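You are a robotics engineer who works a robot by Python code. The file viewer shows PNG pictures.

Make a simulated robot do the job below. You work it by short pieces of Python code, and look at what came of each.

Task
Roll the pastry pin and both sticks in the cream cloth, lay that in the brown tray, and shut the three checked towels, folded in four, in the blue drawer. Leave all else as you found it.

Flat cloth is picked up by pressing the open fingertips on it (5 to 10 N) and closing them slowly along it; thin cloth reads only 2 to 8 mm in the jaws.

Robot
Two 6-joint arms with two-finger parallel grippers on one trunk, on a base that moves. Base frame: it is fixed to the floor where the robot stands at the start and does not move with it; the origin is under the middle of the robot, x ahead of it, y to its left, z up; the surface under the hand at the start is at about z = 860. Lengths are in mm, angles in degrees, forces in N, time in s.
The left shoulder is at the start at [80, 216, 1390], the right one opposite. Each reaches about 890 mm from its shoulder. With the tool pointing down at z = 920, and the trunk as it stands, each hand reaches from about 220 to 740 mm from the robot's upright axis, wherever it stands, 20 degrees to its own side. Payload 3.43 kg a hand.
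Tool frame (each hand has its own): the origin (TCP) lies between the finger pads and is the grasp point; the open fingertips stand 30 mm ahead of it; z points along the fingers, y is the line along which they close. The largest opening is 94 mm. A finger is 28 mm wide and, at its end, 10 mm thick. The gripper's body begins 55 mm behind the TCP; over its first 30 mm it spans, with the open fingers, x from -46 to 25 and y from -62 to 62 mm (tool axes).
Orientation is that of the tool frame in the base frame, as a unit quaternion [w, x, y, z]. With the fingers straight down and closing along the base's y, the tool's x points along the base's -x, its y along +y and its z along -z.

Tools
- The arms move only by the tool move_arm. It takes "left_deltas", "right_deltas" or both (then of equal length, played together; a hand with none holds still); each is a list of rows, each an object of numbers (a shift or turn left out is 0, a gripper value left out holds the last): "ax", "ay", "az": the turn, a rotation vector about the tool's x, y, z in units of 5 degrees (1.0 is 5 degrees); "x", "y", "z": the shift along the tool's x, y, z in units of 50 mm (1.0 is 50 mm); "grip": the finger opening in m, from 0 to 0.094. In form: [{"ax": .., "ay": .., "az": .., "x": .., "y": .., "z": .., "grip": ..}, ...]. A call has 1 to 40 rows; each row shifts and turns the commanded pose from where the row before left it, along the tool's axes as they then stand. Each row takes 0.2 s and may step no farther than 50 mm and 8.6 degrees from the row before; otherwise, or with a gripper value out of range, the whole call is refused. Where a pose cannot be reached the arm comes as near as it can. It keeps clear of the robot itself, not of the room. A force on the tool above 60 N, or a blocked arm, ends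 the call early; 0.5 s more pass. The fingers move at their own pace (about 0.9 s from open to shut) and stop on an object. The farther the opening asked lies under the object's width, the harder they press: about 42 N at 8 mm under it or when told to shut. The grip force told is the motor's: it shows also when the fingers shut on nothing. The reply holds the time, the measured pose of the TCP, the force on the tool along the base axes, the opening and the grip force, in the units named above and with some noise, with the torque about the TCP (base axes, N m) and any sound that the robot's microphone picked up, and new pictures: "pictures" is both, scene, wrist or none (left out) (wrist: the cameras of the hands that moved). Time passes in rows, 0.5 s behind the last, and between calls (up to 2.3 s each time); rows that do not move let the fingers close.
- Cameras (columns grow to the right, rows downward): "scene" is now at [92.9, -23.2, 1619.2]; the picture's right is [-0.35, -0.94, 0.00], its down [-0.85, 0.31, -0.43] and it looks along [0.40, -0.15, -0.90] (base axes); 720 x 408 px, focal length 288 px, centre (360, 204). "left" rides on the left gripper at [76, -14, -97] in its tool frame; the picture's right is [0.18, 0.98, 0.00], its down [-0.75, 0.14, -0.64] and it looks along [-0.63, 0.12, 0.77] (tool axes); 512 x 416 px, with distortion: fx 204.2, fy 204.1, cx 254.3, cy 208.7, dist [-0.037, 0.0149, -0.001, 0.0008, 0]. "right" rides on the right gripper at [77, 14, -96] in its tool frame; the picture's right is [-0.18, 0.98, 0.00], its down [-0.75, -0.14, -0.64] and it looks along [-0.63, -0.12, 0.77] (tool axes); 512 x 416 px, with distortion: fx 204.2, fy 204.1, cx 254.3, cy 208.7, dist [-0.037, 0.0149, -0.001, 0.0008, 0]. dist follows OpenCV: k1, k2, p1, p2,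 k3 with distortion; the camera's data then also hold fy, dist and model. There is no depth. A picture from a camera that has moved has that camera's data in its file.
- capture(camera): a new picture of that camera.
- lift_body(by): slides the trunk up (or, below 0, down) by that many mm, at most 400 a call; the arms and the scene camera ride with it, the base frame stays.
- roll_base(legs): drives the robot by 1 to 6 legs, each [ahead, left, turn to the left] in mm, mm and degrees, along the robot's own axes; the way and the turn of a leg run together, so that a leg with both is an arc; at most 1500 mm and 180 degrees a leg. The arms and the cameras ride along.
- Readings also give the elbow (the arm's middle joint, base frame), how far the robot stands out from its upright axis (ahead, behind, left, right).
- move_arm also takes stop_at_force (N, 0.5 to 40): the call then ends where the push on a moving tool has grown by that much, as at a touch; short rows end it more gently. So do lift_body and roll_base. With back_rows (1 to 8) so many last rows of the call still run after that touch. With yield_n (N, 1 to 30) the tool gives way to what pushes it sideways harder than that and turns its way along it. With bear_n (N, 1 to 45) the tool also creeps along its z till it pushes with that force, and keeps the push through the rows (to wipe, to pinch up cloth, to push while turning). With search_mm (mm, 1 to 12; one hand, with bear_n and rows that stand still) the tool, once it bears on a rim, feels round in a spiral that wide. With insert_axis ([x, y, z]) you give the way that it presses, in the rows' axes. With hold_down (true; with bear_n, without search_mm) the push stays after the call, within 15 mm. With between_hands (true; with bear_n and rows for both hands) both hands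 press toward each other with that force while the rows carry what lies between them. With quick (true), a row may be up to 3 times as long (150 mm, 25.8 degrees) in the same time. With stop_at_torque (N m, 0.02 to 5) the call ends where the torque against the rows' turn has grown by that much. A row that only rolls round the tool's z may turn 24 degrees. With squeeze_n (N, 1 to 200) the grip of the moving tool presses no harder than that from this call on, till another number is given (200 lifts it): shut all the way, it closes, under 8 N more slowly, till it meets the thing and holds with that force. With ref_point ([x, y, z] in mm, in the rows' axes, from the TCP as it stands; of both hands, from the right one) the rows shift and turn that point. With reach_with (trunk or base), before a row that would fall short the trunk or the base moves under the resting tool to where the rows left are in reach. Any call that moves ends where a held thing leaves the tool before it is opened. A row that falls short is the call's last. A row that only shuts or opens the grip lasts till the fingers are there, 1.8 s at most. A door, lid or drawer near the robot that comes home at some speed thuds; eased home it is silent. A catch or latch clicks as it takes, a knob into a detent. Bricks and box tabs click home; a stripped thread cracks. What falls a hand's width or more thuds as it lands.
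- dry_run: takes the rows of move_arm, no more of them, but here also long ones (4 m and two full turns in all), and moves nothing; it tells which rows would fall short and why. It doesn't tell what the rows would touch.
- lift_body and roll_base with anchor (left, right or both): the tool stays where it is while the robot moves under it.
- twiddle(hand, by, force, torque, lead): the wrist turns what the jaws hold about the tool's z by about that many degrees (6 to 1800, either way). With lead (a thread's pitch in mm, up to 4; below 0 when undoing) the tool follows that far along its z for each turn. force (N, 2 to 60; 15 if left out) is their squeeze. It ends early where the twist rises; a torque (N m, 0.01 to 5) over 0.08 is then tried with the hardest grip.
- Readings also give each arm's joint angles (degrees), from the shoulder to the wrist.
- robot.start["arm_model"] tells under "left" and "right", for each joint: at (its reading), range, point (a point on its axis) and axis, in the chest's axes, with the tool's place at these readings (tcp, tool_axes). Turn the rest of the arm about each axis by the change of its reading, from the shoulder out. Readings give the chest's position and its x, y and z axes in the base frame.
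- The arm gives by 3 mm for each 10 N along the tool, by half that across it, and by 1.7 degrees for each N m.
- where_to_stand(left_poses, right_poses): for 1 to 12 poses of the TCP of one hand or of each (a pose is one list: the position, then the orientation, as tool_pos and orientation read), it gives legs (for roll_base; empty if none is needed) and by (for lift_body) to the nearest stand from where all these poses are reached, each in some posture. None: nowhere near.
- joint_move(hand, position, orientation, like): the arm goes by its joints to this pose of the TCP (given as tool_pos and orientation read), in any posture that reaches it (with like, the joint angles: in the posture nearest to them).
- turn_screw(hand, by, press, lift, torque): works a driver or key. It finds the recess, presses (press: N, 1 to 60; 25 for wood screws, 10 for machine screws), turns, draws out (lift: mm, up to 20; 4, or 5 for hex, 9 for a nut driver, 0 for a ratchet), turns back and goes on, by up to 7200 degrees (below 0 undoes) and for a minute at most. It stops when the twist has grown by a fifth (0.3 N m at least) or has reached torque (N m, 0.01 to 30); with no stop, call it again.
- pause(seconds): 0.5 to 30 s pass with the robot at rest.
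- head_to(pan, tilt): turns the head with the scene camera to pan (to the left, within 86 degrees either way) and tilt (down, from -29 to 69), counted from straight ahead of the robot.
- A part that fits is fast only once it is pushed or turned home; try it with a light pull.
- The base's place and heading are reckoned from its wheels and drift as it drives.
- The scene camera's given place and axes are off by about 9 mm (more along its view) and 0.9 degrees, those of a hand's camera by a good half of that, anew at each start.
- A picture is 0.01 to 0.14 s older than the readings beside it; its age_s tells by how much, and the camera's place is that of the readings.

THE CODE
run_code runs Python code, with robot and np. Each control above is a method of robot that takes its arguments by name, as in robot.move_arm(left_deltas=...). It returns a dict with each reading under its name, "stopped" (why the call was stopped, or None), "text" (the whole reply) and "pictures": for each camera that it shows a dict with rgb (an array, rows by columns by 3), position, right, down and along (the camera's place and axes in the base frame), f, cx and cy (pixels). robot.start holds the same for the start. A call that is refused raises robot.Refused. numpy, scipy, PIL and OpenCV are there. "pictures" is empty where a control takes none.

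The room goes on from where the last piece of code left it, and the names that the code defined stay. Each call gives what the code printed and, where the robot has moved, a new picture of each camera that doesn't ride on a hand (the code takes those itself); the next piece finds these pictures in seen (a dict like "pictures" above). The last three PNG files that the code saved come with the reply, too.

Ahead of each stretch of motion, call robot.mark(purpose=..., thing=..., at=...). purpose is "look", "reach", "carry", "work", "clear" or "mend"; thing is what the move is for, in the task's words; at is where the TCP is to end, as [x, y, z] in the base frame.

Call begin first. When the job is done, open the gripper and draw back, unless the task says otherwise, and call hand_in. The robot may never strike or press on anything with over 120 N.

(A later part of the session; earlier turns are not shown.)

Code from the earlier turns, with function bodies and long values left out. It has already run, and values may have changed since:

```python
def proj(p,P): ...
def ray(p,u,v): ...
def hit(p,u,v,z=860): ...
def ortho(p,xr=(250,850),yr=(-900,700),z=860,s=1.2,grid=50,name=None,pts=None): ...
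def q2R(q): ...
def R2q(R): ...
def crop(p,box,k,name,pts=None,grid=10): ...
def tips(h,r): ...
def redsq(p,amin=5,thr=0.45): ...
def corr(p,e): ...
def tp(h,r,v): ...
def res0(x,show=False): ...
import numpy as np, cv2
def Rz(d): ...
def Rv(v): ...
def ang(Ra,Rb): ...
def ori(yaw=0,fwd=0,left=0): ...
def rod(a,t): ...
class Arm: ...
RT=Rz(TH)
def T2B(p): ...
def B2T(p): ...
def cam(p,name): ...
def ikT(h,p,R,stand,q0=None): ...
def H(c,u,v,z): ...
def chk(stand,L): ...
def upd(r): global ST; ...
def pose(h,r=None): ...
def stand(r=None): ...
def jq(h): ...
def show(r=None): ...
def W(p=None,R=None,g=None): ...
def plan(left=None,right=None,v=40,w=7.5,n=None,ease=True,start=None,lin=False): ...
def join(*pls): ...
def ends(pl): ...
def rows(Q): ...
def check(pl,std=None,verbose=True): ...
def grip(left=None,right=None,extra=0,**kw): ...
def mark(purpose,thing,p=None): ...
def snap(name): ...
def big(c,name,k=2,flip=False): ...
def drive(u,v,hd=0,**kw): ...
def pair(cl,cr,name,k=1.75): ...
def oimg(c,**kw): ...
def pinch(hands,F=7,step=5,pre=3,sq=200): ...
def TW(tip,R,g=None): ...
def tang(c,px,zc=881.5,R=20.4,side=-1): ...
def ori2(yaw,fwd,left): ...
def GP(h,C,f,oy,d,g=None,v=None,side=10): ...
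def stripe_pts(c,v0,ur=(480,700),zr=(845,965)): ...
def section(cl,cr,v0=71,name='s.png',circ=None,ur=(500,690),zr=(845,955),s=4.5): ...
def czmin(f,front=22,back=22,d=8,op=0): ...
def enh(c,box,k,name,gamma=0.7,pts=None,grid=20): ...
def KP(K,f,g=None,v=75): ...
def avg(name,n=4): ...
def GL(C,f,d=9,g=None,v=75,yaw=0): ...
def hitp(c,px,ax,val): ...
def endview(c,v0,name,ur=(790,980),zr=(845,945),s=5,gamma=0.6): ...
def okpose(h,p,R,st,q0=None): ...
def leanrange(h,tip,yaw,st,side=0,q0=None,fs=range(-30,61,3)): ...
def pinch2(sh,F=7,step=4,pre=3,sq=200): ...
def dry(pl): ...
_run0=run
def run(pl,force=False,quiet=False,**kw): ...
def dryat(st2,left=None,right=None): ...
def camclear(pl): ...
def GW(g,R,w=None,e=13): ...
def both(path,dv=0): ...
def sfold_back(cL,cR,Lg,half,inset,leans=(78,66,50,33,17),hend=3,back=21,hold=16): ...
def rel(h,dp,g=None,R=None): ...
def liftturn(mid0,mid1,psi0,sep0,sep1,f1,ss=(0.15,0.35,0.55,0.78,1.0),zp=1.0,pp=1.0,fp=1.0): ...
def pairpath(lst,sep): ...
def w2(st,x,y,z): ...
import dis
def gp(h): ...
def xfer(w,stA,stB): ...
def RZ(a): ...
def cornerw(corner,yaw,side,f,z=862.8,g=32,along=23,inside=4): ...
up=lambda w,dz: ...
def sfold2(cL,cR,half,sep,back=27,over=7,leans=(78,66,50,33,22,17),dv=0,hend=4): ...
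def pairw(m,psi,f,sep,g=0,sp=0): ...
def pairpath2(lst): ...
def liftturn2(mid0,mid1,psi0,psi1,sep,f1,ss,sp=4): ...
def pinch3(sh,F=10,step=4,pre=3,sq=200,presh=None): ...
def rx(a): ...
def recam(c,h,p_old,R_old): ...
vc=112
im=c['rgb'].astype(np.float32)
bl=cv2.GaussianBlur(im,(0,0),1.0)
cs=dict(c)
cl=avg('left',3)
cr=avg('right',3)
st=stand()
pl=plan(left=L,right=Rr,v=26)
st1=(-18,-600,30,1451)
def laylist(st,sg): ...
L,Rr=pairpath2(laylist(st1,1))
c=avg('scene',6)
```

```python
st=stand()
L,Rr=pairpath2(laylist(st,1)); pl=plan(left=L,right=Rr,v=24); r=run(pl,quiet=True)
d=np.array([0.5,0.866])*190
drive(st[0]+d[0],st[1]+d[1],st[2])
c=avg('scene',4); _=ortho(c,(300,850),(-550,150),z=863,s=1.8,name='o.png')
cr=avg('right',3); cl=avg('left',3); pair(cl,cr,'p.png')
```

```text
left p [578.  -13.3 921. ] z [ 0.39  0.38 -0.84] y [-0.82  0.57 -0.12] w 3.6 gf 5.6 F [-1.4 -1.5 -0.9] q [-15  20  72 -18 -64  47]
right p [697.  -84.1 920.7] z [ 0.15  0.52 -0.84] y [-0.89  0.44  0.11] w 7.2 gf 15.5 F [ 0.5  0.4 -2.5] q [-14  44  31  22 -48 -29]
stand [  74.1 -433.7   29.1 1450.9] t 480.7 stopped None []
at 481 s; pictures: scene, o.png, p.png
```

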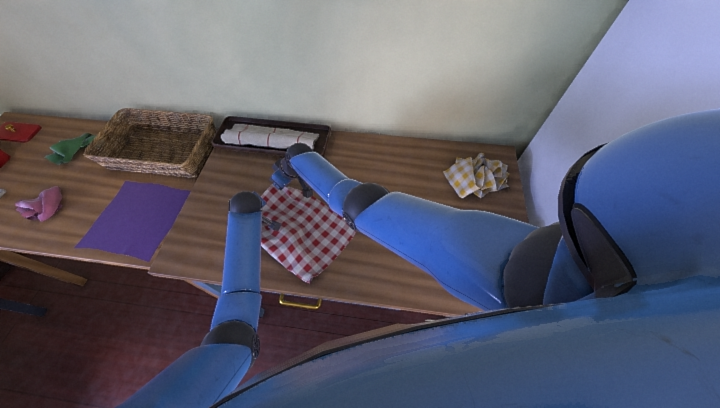

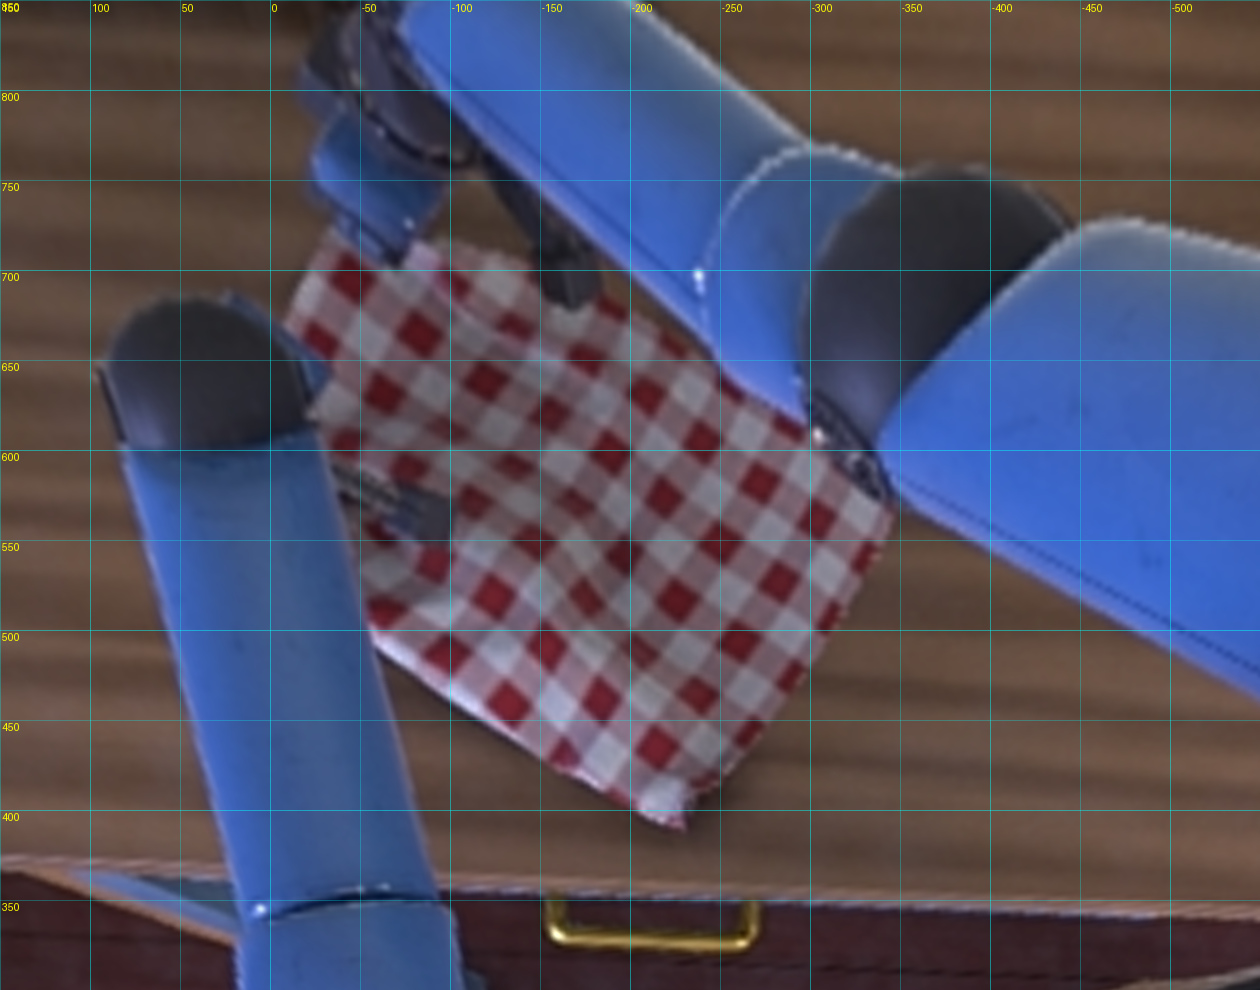

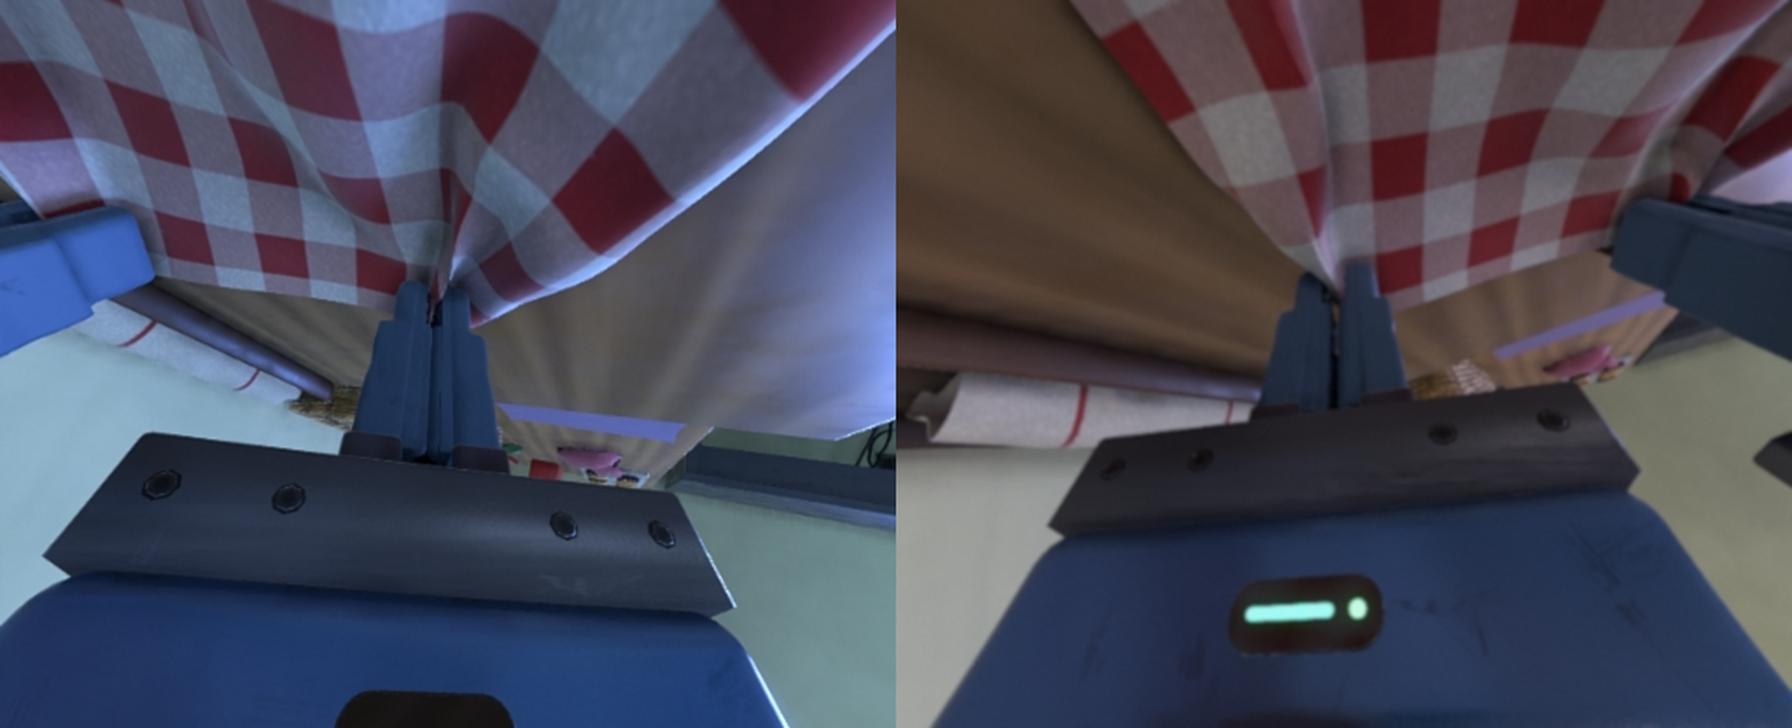

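```python
e=np.array([-0.857,0.515,0]); d=np.array([0.515,0.857,0])
pl=plan(right=[rel('right',-e*6+[0,0,-6],40),rel('right',-e*8+[0,0,-2],44),rel('right',-e*8+[0,0,45],40)],n=8); r=run(pl,quiet=True)
cr=avg('right',3); _=ortho(cr,(630,790),(-160,0),z=862,s=5,grid=20,name='o1.png')
gl=gp('left')
pl=plan(left=[GW(gl+e*20+[0,0,-12],pose('left')[1],0),GW(gl+e*48+[0,0,868-gl[2]],pose('left')[1],0)],v=12); r=run(pl,quiet=True); show()
cr=avg('right',3); cl=avg('left',3); pair(cl,cr,'p.png')
_=ortho(cr,(600,760),(-140,20),z=862,s=5,grid=20,name='o2.png')
```

```text
left p [535.7  10.2 900.3] z [ 0.39  0.38 -0.84] y [-0.82  0.57 -0.12] w 3.6 gf 6.1 F [2.5 1.6 1.7] q [-10  14  76 -16 -61  43]
right p [702.3 -89.4 966.6] z [ 0.15  0.52 -0.84] y [-0.89  0.45  0.11] w 40.3 gf 0.1 F [ 0.1  0.4 -2.4] q [-14  40  46  19 -59 -25]
stand [  72.5 -436.7   29.1 1450.9] t 485.6 stopped None ["left joints allow a turn about the tool's z of: [210.0, -130.0]"]
at 486 s; pictures: scene, o1.png, p.png, o2.png
```

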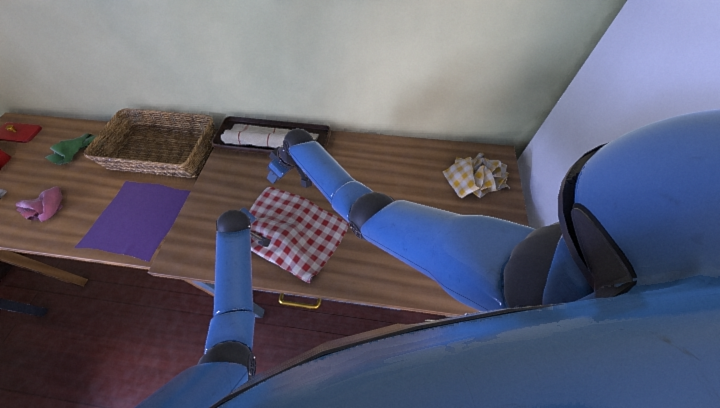

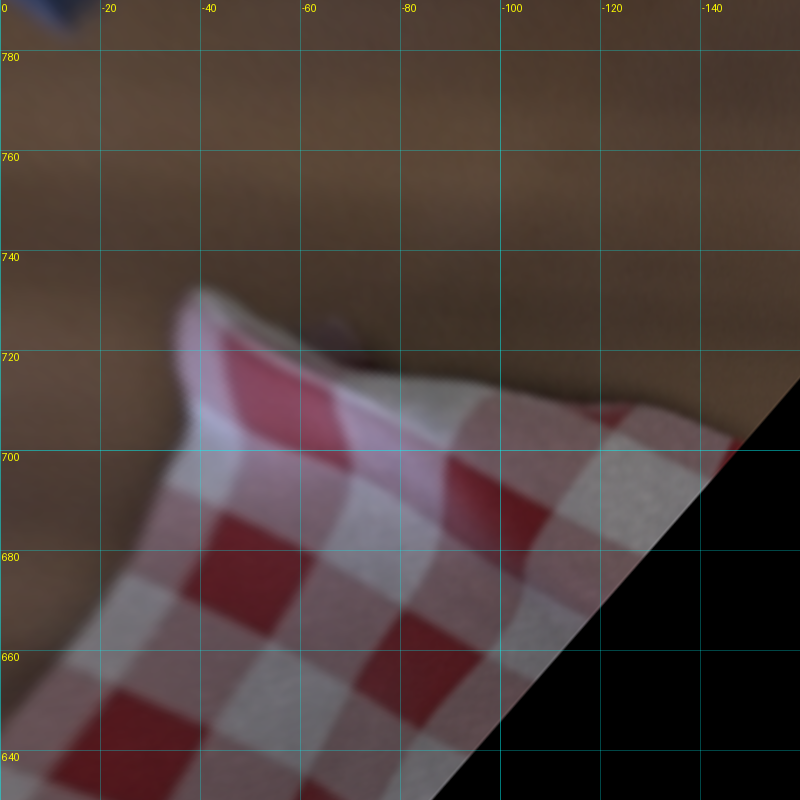

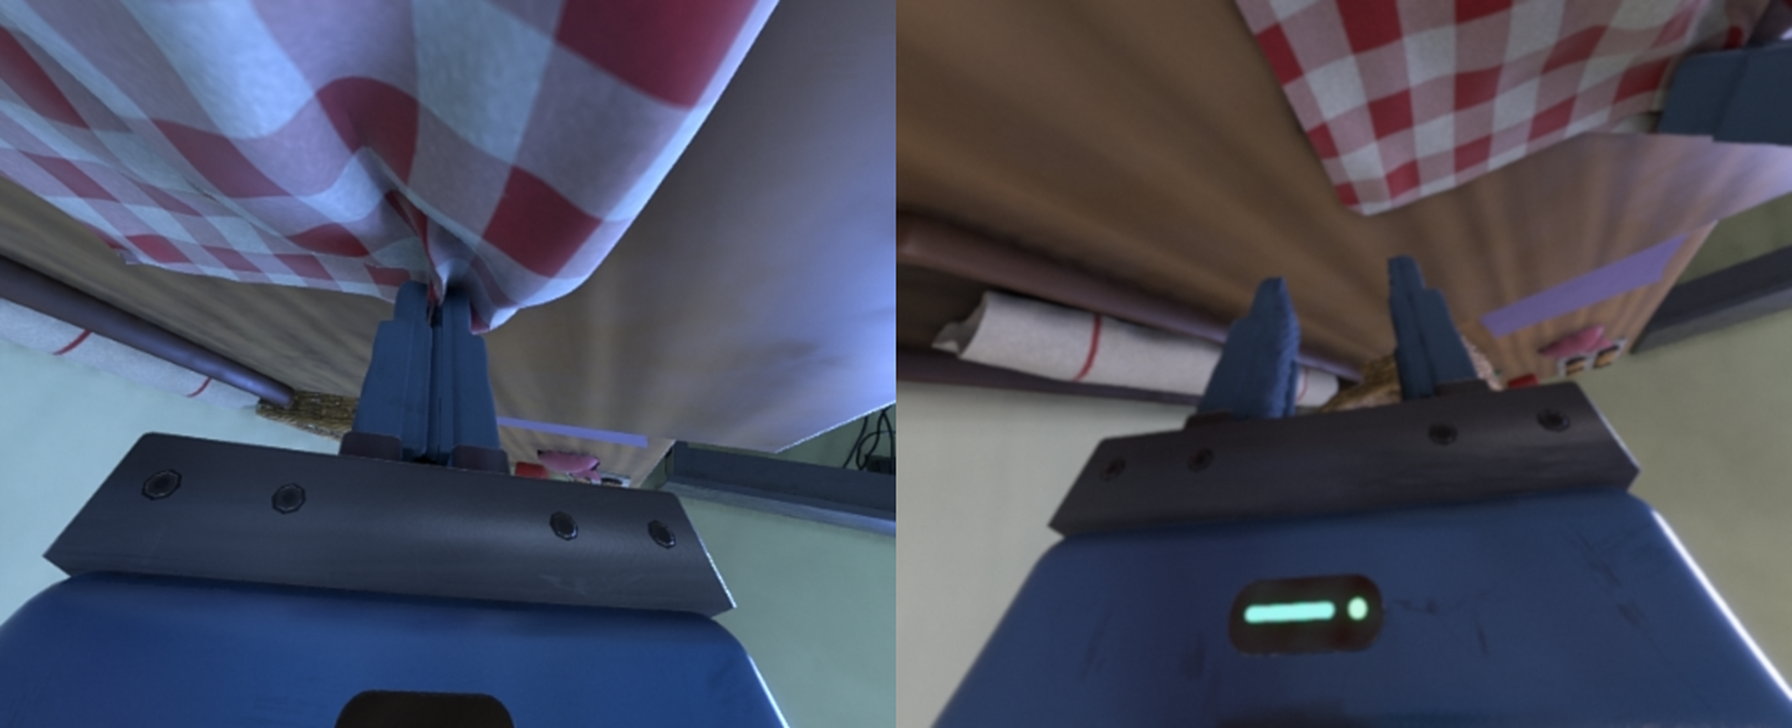

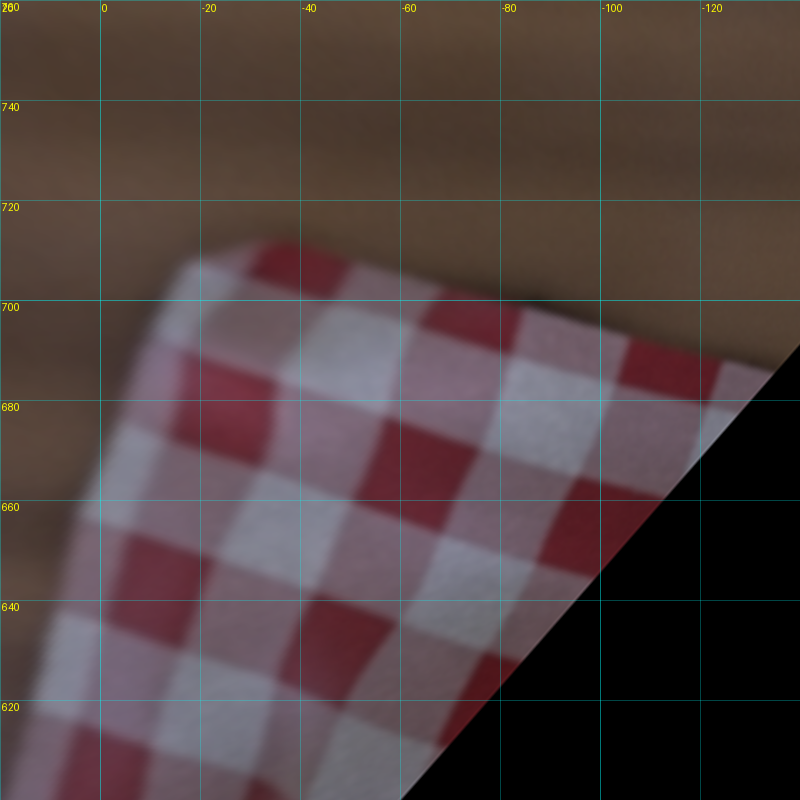

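```python
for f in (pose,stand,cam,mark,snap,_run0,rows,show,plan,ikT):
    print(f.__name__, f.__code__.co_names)
def dd(f): print(f.__name__,' '.join(i.argrepr or i.opname for i in dis.get_instructions(f) if i.opname not in ('PUSH_NULL','RESUME','CACHE'))[:1500])
dd(pose); dd(stand); dd(cam); dd(mark)
```

```text
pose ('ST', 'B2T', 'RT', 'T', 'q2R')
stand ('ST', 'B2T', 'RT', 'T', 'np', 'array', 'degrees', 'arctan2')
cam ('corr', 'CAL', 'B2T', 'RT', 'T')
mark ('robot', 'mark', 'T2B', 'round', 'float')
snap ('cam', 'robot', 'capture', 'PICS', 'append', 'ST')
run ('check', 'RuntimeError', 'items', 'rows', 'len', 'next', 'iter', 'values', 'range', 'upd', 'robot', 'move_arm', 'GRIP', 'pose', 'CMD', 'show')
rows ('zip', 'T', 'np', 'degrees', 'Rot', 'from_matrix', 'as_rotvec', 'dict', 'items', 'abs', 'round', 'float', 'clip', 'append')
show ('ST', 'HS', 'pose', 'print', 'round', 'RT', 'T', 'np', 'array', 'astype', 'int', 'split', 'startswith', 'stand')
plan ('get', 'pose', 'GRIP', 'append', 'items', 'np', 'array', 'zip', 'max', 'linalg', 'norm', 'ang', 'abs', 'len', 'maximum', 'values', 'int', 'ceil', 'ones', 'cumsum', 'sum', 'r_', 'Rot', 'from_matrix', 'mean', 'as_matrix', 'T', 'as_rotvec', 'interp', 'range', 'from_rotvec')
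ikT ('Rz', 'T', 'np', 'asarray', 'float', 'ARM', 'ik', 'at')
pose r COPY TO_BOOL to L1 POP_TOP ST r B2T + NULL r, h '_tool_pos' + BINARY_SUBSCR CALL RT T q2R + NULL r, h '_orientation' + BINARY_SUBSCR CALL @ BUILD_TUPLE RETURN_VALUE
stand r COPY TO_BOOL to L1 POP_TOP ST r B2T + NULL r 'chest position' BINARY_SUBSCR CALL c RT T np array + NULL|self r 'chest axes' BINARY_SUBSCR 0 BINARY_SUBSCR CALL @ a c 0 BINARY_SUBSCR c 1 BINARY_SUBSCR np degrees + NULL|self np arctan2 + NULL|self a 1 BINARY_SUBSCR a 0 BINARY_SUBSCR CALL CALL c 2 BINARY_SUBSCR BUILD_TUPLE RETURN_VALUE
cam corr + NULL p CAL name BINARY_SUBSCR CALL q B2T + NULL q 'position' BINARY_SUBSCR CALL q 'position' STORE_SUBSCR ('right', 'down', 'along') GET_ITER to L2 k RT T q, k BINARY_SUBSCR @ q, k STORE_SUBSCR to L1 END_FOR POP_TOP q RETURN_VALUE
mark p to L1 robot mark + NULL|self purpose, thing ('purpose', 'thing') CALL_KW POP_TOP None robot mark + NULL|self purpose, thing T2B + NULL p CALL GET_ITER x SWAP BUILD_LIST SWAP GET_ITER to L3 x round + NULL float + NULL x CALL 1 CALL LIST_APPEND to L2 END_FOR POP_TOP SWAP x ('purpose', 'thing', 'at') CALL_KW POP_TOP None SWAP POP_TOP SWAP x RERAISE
at 486 s; pictures: none, as the robot has not moved
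```

```python
print(B2T(np.zeros(3)),T2B(np.array([100.,0,0])),RT.round(3))
OFF=np.zeros(3)
def B2T(p): return RT.T@(np.array(p,float)-OFF)
def T2B(p): return RT@np.array(p,float)+OFF
def measure_table(c,name=None):
    s=1.0; im=ortho(c,(280,420),(-850,250),z=836,s=s).astype(float)
    R_,G_,B_=im[...,0],im[...,1],im[...,2]
    wood=(R_>B_*1.15)&(G_>R_*0.66)&(G_<R_*0.9)&(R_>55)
    P=[]
    for j in range(0,im.shape[1],4):
        w=wood[:,j]
        if w[:25].mean()<0.9: continue
        k=25
        while k<len(w)-6 and w[k:k+5].any(): k+=1
        if k<len(w)-8:
            bl=(B_[k+3:k+7,j]>R_[k+3:k+7,j]*1.5).mean()
            P.append((420-k/s,250-(j+.5)/s))
    P=np.array(P); best=None; rng=np.random.default_rng(0)
    for _ in range(400):
        a,b=P[rng.choice(len(P),2,replace=False)]
        if abs(a[1]-b[1])<100: continue
        k=(a[0]-b[0])/(a[1]-b[1]); inl=np.abs(P[:,0]-(a[0]+k*(P[:,1]-a[1])))<2
        if best is None or inl.sum()>best.sum(): best=inl
    k,u0=np.polyfit(P[best,1],P[best,0],1)
    im2=ortho(c,(270,370),(-330,-40),z=753,s=2).astype(float)
    br=(im2[...,0]>im2[...,2]*1.7)&(im2[...,1]>im2[...,0]*0.75)&(im2[...,0]>70)
    ii,jj=np.nonzero(br); hv=hu=None
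    if len(jj)>30:
        a,b=np.percentile(jj,[1,99]); hv=(-40-a/2,-40-b/2); hu=370-np.percentile(ii,90)/2
    print('edge n',best.sum(),'v range',P[best,1].min(),P[best,1].max(),'u at v=-183: %.1f'%(u0-183*k),'slope deg %.2f'%np.degrees(np.arctan(k)),'handle',hv,hu)
    return k,u0,hv
def register(c,usev=True):
    global RT,OFF
    k,u0,hv=measure_table(c)
    vh=np.mean(hv) if (usev and hv is not None and 100<hv[0]-hv[1]<135) else -183
    ref=T2B([u0+k*vh,vh,0]); RT=RT@RZ(-np.degrees(np.arctan(k))); OFF=ref-RT@np.array([345.,-183,0])
    print('stand now',np.round(stand(),1))
c=avg('scene',6); _=measure_table(c)
```

```text
[0. 0. 0.] [98.87302671 14.97079117  0.        ] [[ 0.989 -0.15   0.   ]
 [ 0.15   0.989  0.   ]
 [ 0.     0.     1.   ]]
edge n 101 v range -610.5 125.5 u at v=-183: 361.6 slope deg 2.57 handle (np.float64(-121.5), np.float64(-253.0)) 344.5
at 486 s; pictures: none, as the robot has not moved
```

```python
register(c)
cr=avg('right',3); c=avg('scene',4)
Bc=hit(cr,*proj(cr,np.array([[0,0,0.]]))[0]*0+np.array([1364/1.75-512,214/1.75]),z=863); print('B',Bc)
_=ortho(c,(300,850),(-550,150),z=863,s=1.8,name='o.png')
```

```text
edge n 101 v range -610.5 125.5 u at v=-183: 361.6 slope deg 2.57 handle (np.float64(-121.5), np.float64(-253.0)) 344.5
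stand now [  67.6 -445.1   31.7 1450.9]
B [nan nan nan]
at 486 s; pictures: o.png
```

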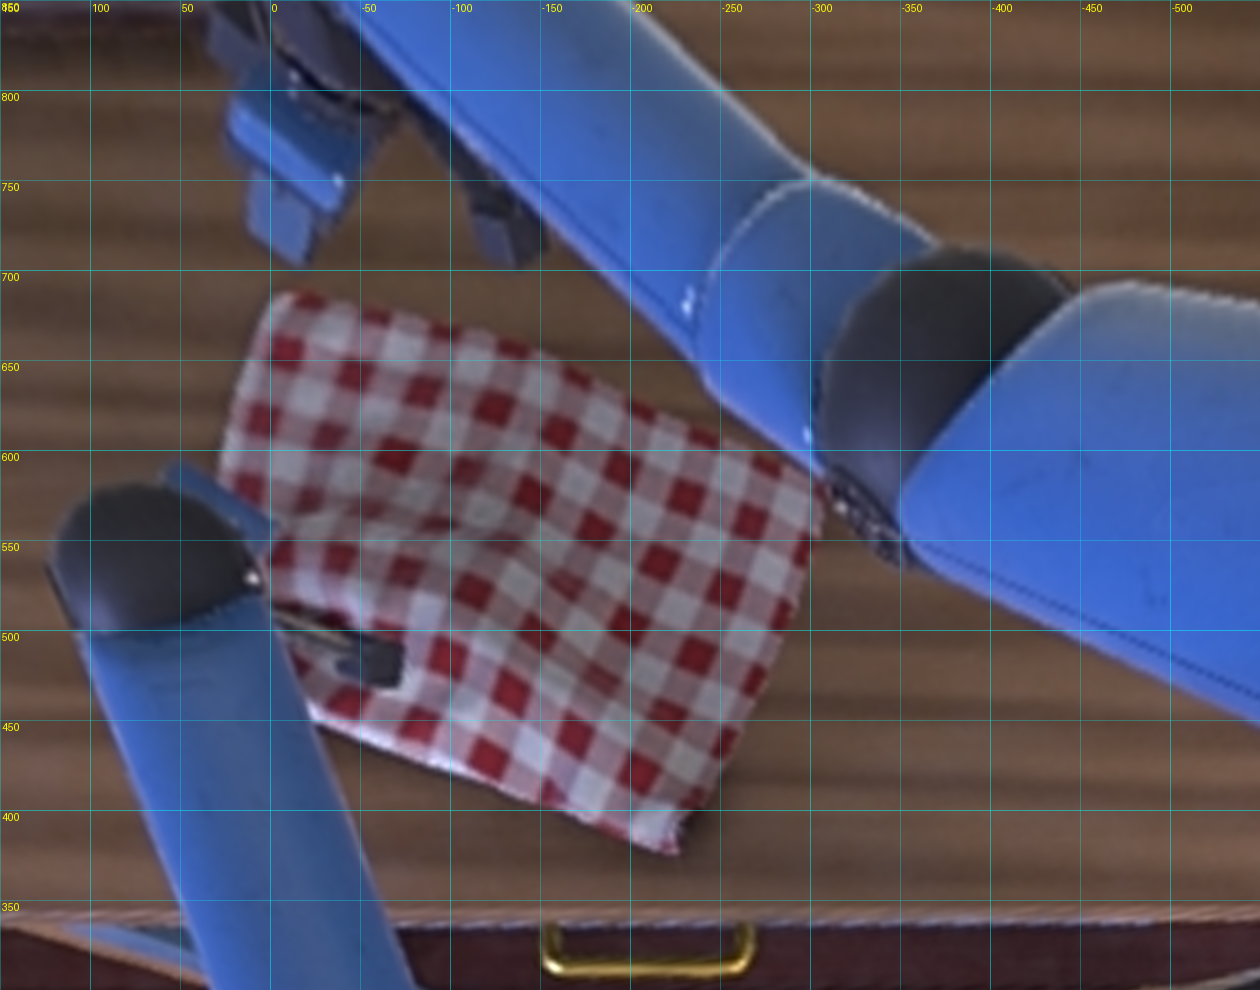

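```python
st=stand(); st3=(20,-165,0,1451)
pl=plan(left=[rel('left',(0,0,1),34)],n=3); r=run(pl,quiet=True)
mark('reach','red checked towel',(630,-158,892))
hl=xfer(TW((675,-25,935),RZ(-16)@ori(0,10),32),st,st3); hr=xfer(TW((580,-290,935),RZ(-22)@ori(0,5),32),st,st3)
pl=plan(left=[rel('left',(0,0,50),34),hl],right=[rel('right',(0,-40,5),34),hr],v=32); r=run(pl,quiet=True)
r=upd(robot.head_to(pan=-8,tilt=57))
drive(*st3[:3])
c=avg('scene',4); register(c)
cl=avg('left',3); cr=avg('right',3); pair(cl,cr,'p.png')
_=ortho(cl,(600,760),(-100,60),z=862,s=5,grid=20,name='o1.png')
_=ortho(cr,(500,660),(-380,-220),z=862,s=5,grid=20,name='o2.png')
```

```text
left p [664.2  -8.6 964.9] z [ 0.17 -0.04 -0.98] y [0.25 0.97 0.  ] w 33.6 gf 0.0 F [-1.3  1.8 -0.4] q [ -7  31  66   2 -88  -9]
right p [ 578.4 -276.   965.2] z [ 0.08 -0.03 -1.  ] y [0.35 0.94 0.01] w 31.2 gf 0.0 F [ 0.7  3.1 -1.9] q [ -12   19   86   -3 -101   33]
stand [  17.5 -165.5    1.3 1450.9] t 499.2 stopped None []
edge n 148 v range -846.5 73.5 u at v=-183: 345.3 slope deg -1.03 handle (np.float64(-115.0), np.float64(-247.5)) 329.0
stand now [  17.5 -161.3    0.3 1450.9]
at 499 s; pictures: scene, p.png, o1.png, o2.png
```

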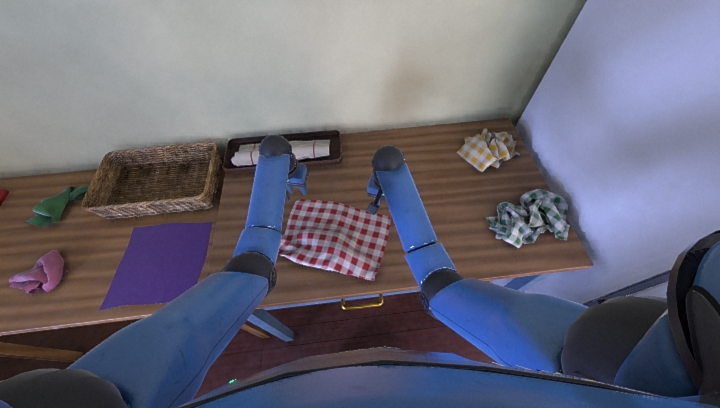

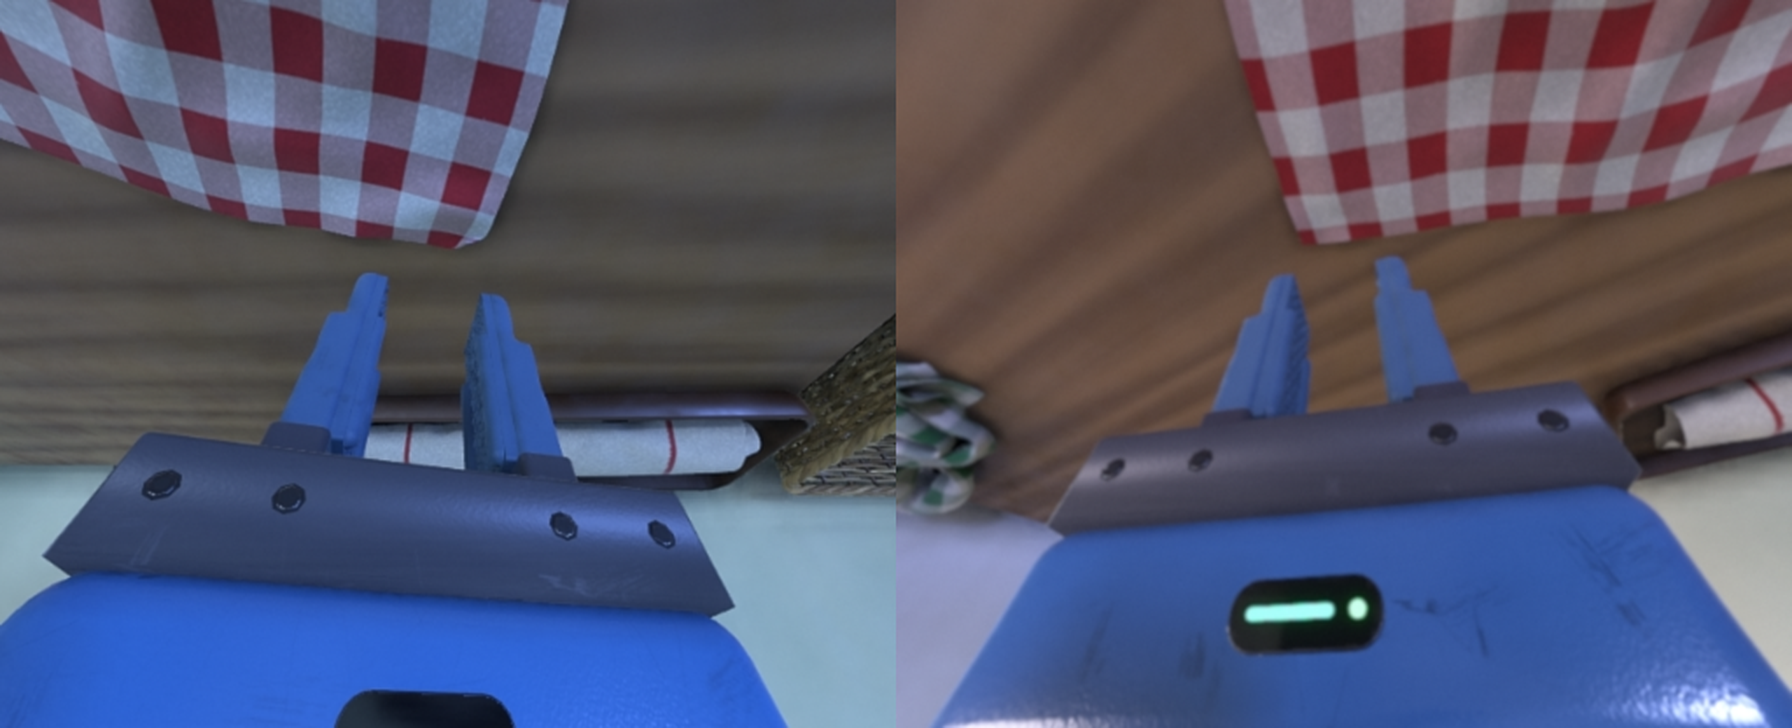

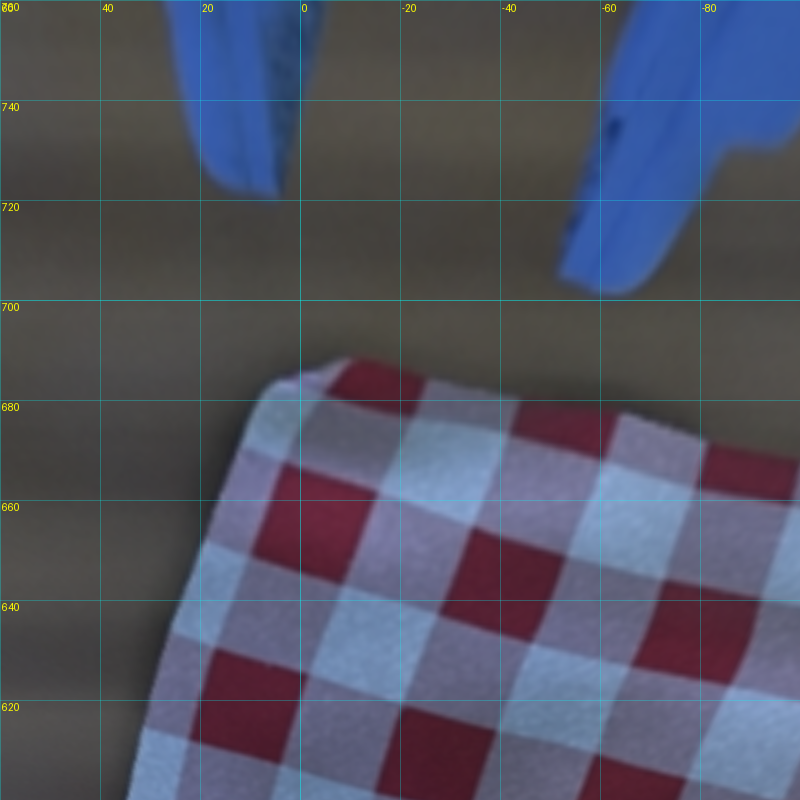

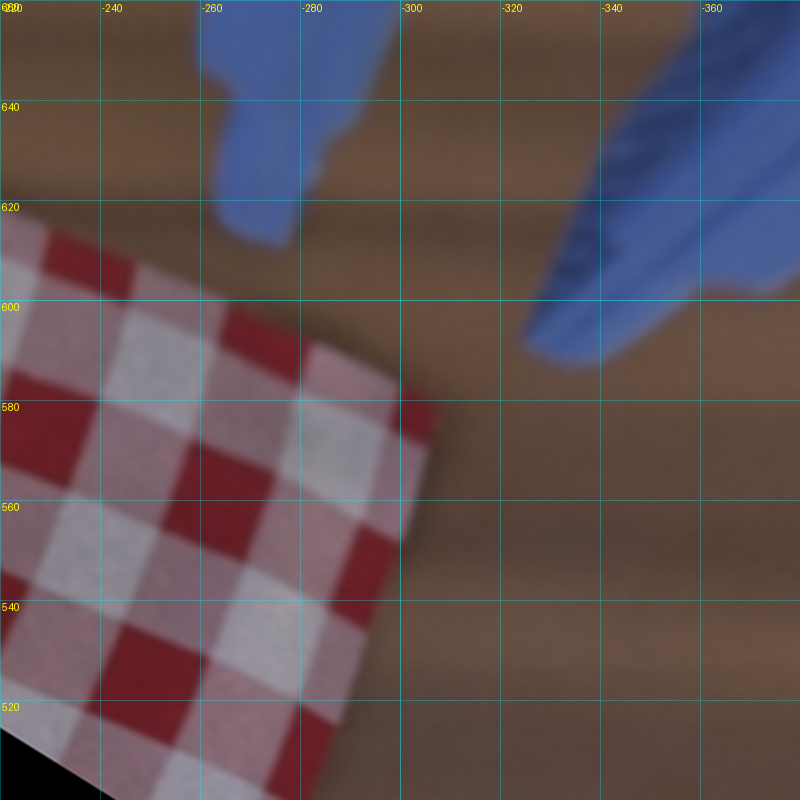

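```python
wl,eL=cornerw((690,2),-13,1,8,z=863,along=24); wr,eR=cornerw((578,-308),-24,-1,5,z=863,along=24)
pl=plan(left=[up(wl,25),wl],right=[up(wr,25),wr],v=18); r=run(pl,quiet=True)
r=pinch3({'left':-12*eL,'right':12*eR},F=8)
cl=avg('left',3); cr=avg('right',3); pair(cl,cr,'p.png')
```

```text
left p [675.7 -29.9 892.9] z [ 0.14 -0.04 -0.99] y [ 0.23  0.97 -0.  ] w 2.6 gf 8.7 F [0.8 0.5 6.4] q [ -8  38  42   1 -72  -5]
right p [ 587.4 -270.3  892.4] z [ 0.09 -0.03 -1.  ] y [0.4  0.91 0.  ] w 2.9 gf 6.5 F [-1.3  1.4  9.7] q [-13  22  70  -3 -87  37]
stand [  15.6 -158.2    0.3 1451. ] t 503.6 stopped None ["left joints allow a turn about the tool's z of: [160.0, -170.0]", "right joints allow a turn about the tool's z of: [130.0, -210.0]"]
at 504 s; pictures: scene, p.png
```

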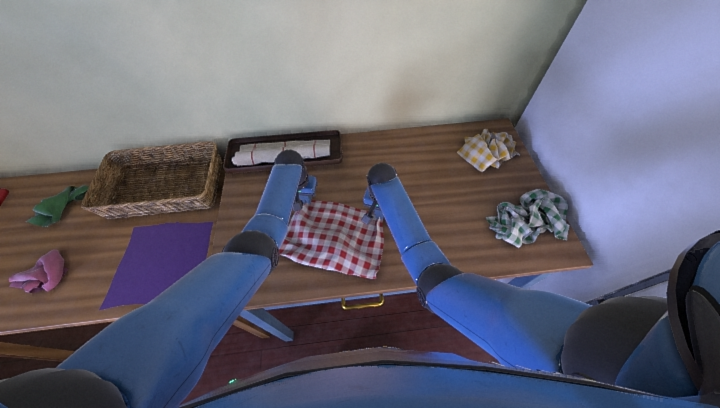

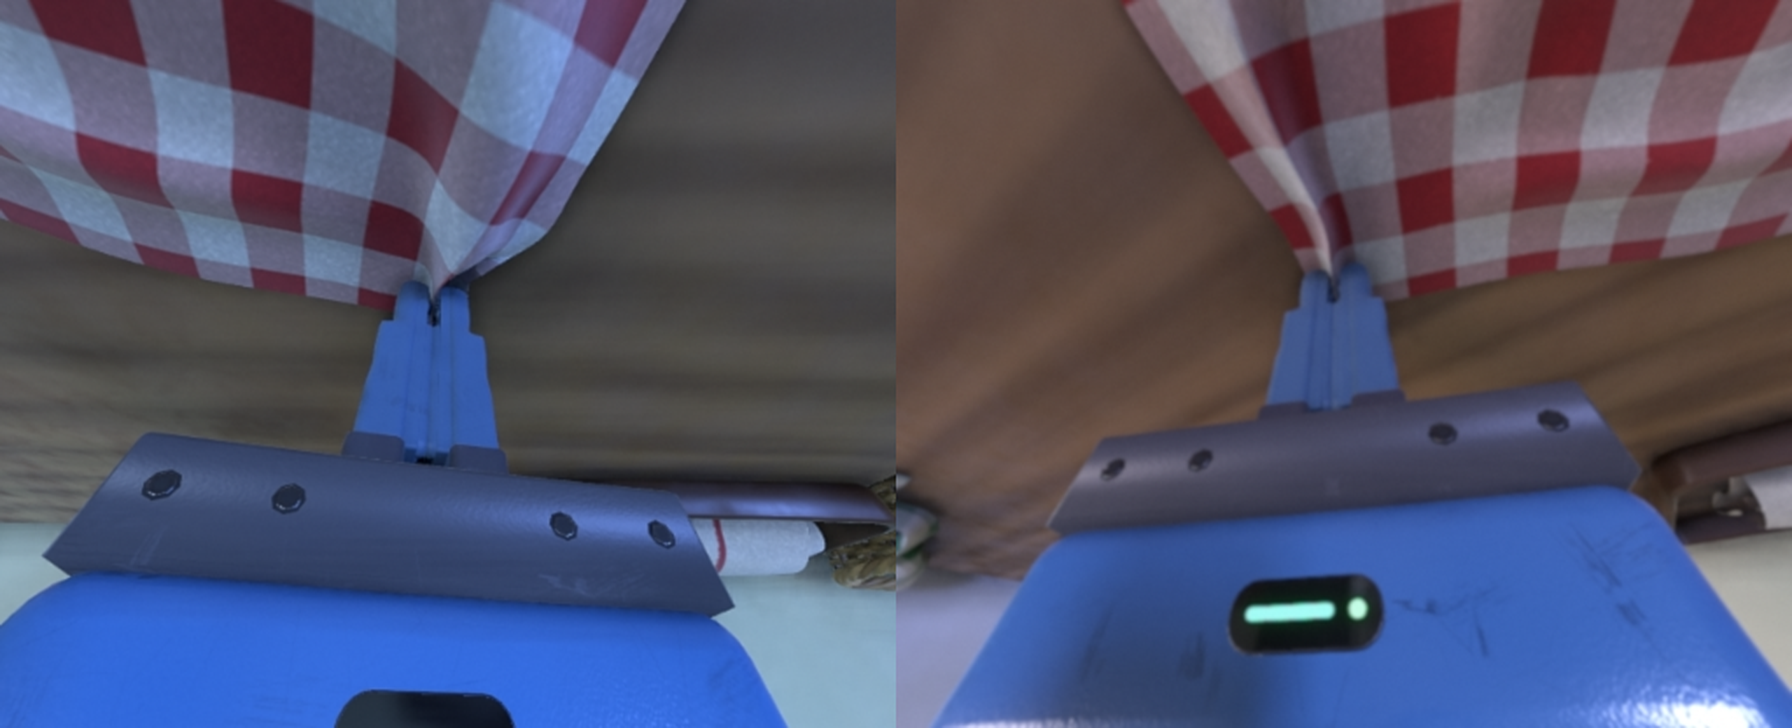

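```python
mark('work','red checked towel',(735,-190,1385))
gL,gR=gp('left'),gp('right'); m=(gL+gR)/2; sep0=np.linalg.norm(gL-gR); print(m,sep0)
L,Rr=pairpath2([(m+[-2,0,50],-19,20,sep0+5),(m+[10,-8,170],-15,42,265),(m+[50,-22,330],-10,66,268),((735,-192,1385),-8,85,269)])
pl=plan(left=L,right=Rr,v=30); r=run(pl,quiet=True); show()
c=avg('scene',4); big(c,'s.png')
```

```text
[ 622.73496789 -147.10649266  861.34249146] 254.1832406787201
left p [ 725.7  -59.  1394.5] z [ 0.98 -0.15 -0.09] y [ 0.15  0.99 -0.  ] w 2.9 gf 9.0 F [-0.3 -6.8 -4.1] q [-12  33 113  -3 -62   2]
right p [ 691.  -317.3 1393.6] z [ 0.99 -0.13 -0.1 ] y [ 0.13  0.99 -0.  ] w 3.1 gf 7.8 F [ 0.8  7.8 -7.1] q [-12  30 121 -21 -68  10]
stand [  18.4 -158.4    0.3 1450.9] t 508.1 stopped None ["left joints allow a turn about the tool's z of: [170.0, -170.0]", "right joints allow a turn about the tool's z of: [160.0, -180.0]"]
at 508 s; pictures: scene, s.png
```

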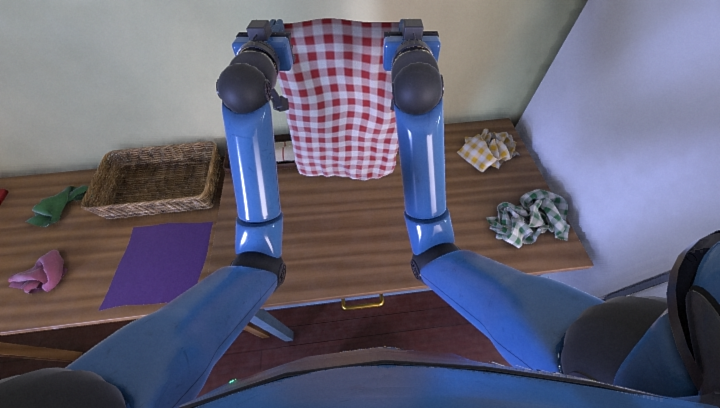

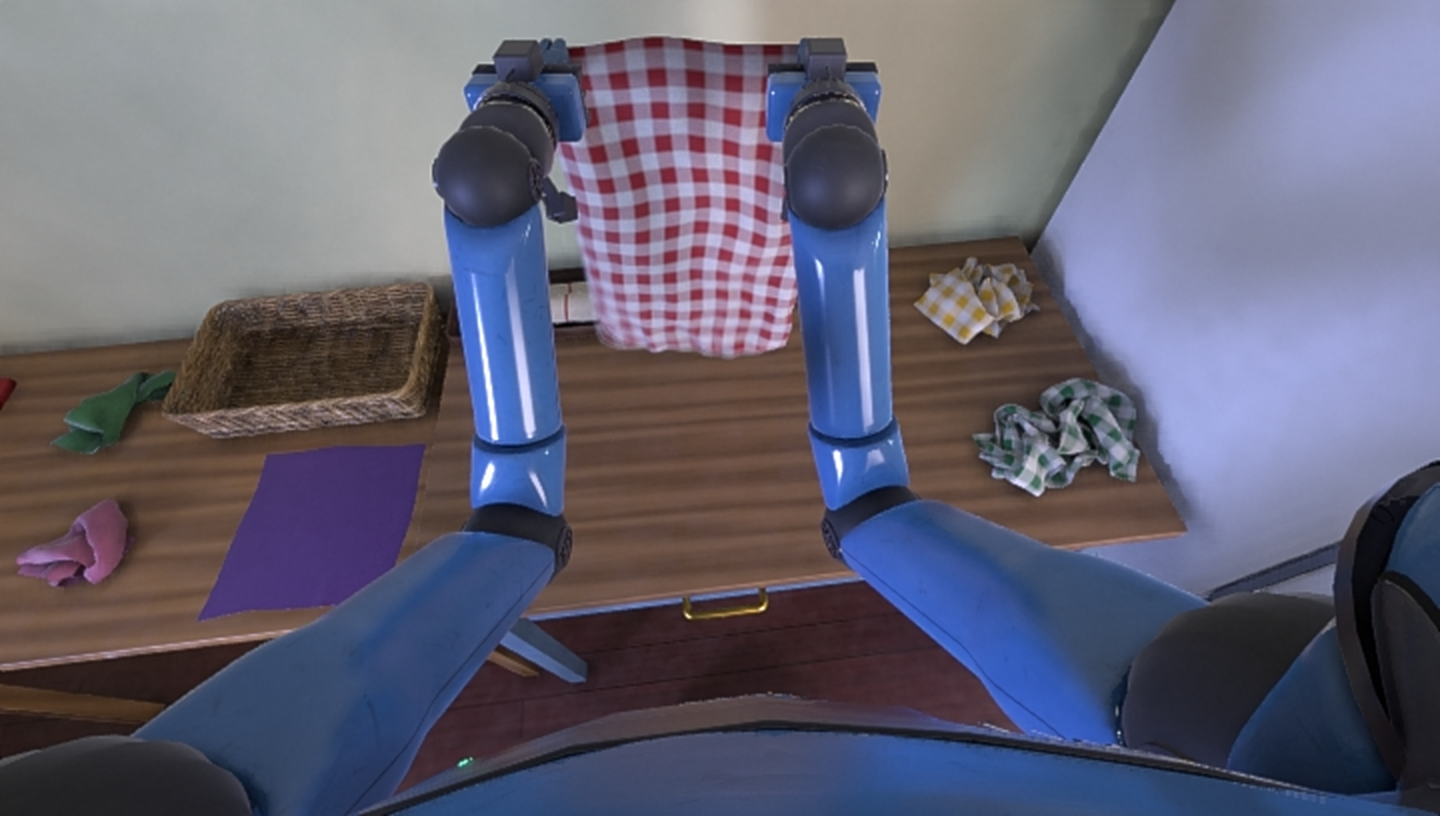

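```python
dv=lambda u:-192+(735-u)*0.1405
L,Rr=pairpath2([((718,dv(718),1350),-8,85,257),((665,dv(665),1315),-8,84,257),((575,dv(575),1238),-8,80,257),((462,dv(462),1122),-8,74,257)])
pl=plan(left=L,right=Rr,v=22); r=run(pl,quiet=True); show()
c=avg('scene',6); _=ortho(c,(400,850),(-440,80),z=862,s=2.4,grid=20,name='o.png')
```

```text
left p [ 454.1  -23.7 1143.1] z [ 0.95 -0.12 -0.27] y [0.13 0.99 0.  ] w 2.6 gf 8.2 F [ 2.9 -0.9 -1.1] q [-20 -28 140 -18 -40  17]
right p [ 420.6 -277.6 1142.9] z [ 0.95 -0.14 -0.26] y [ 0.14  0.99 -0.  ] w 2.9 gf 6.0 F [ 0.4  2.5 -5.3] q [-44 -27 139 -59 -64  55]
stand [  17.9 -158.4    0.3 1450.9] t 514.9 stopped None ["left joints allow a turn about the tool's z of: [190.0, -150.0]", "right joints allow a turn about the tool's z of: [110.0, -220.0]"]
at 515 s; pictures: scene, o.png
```

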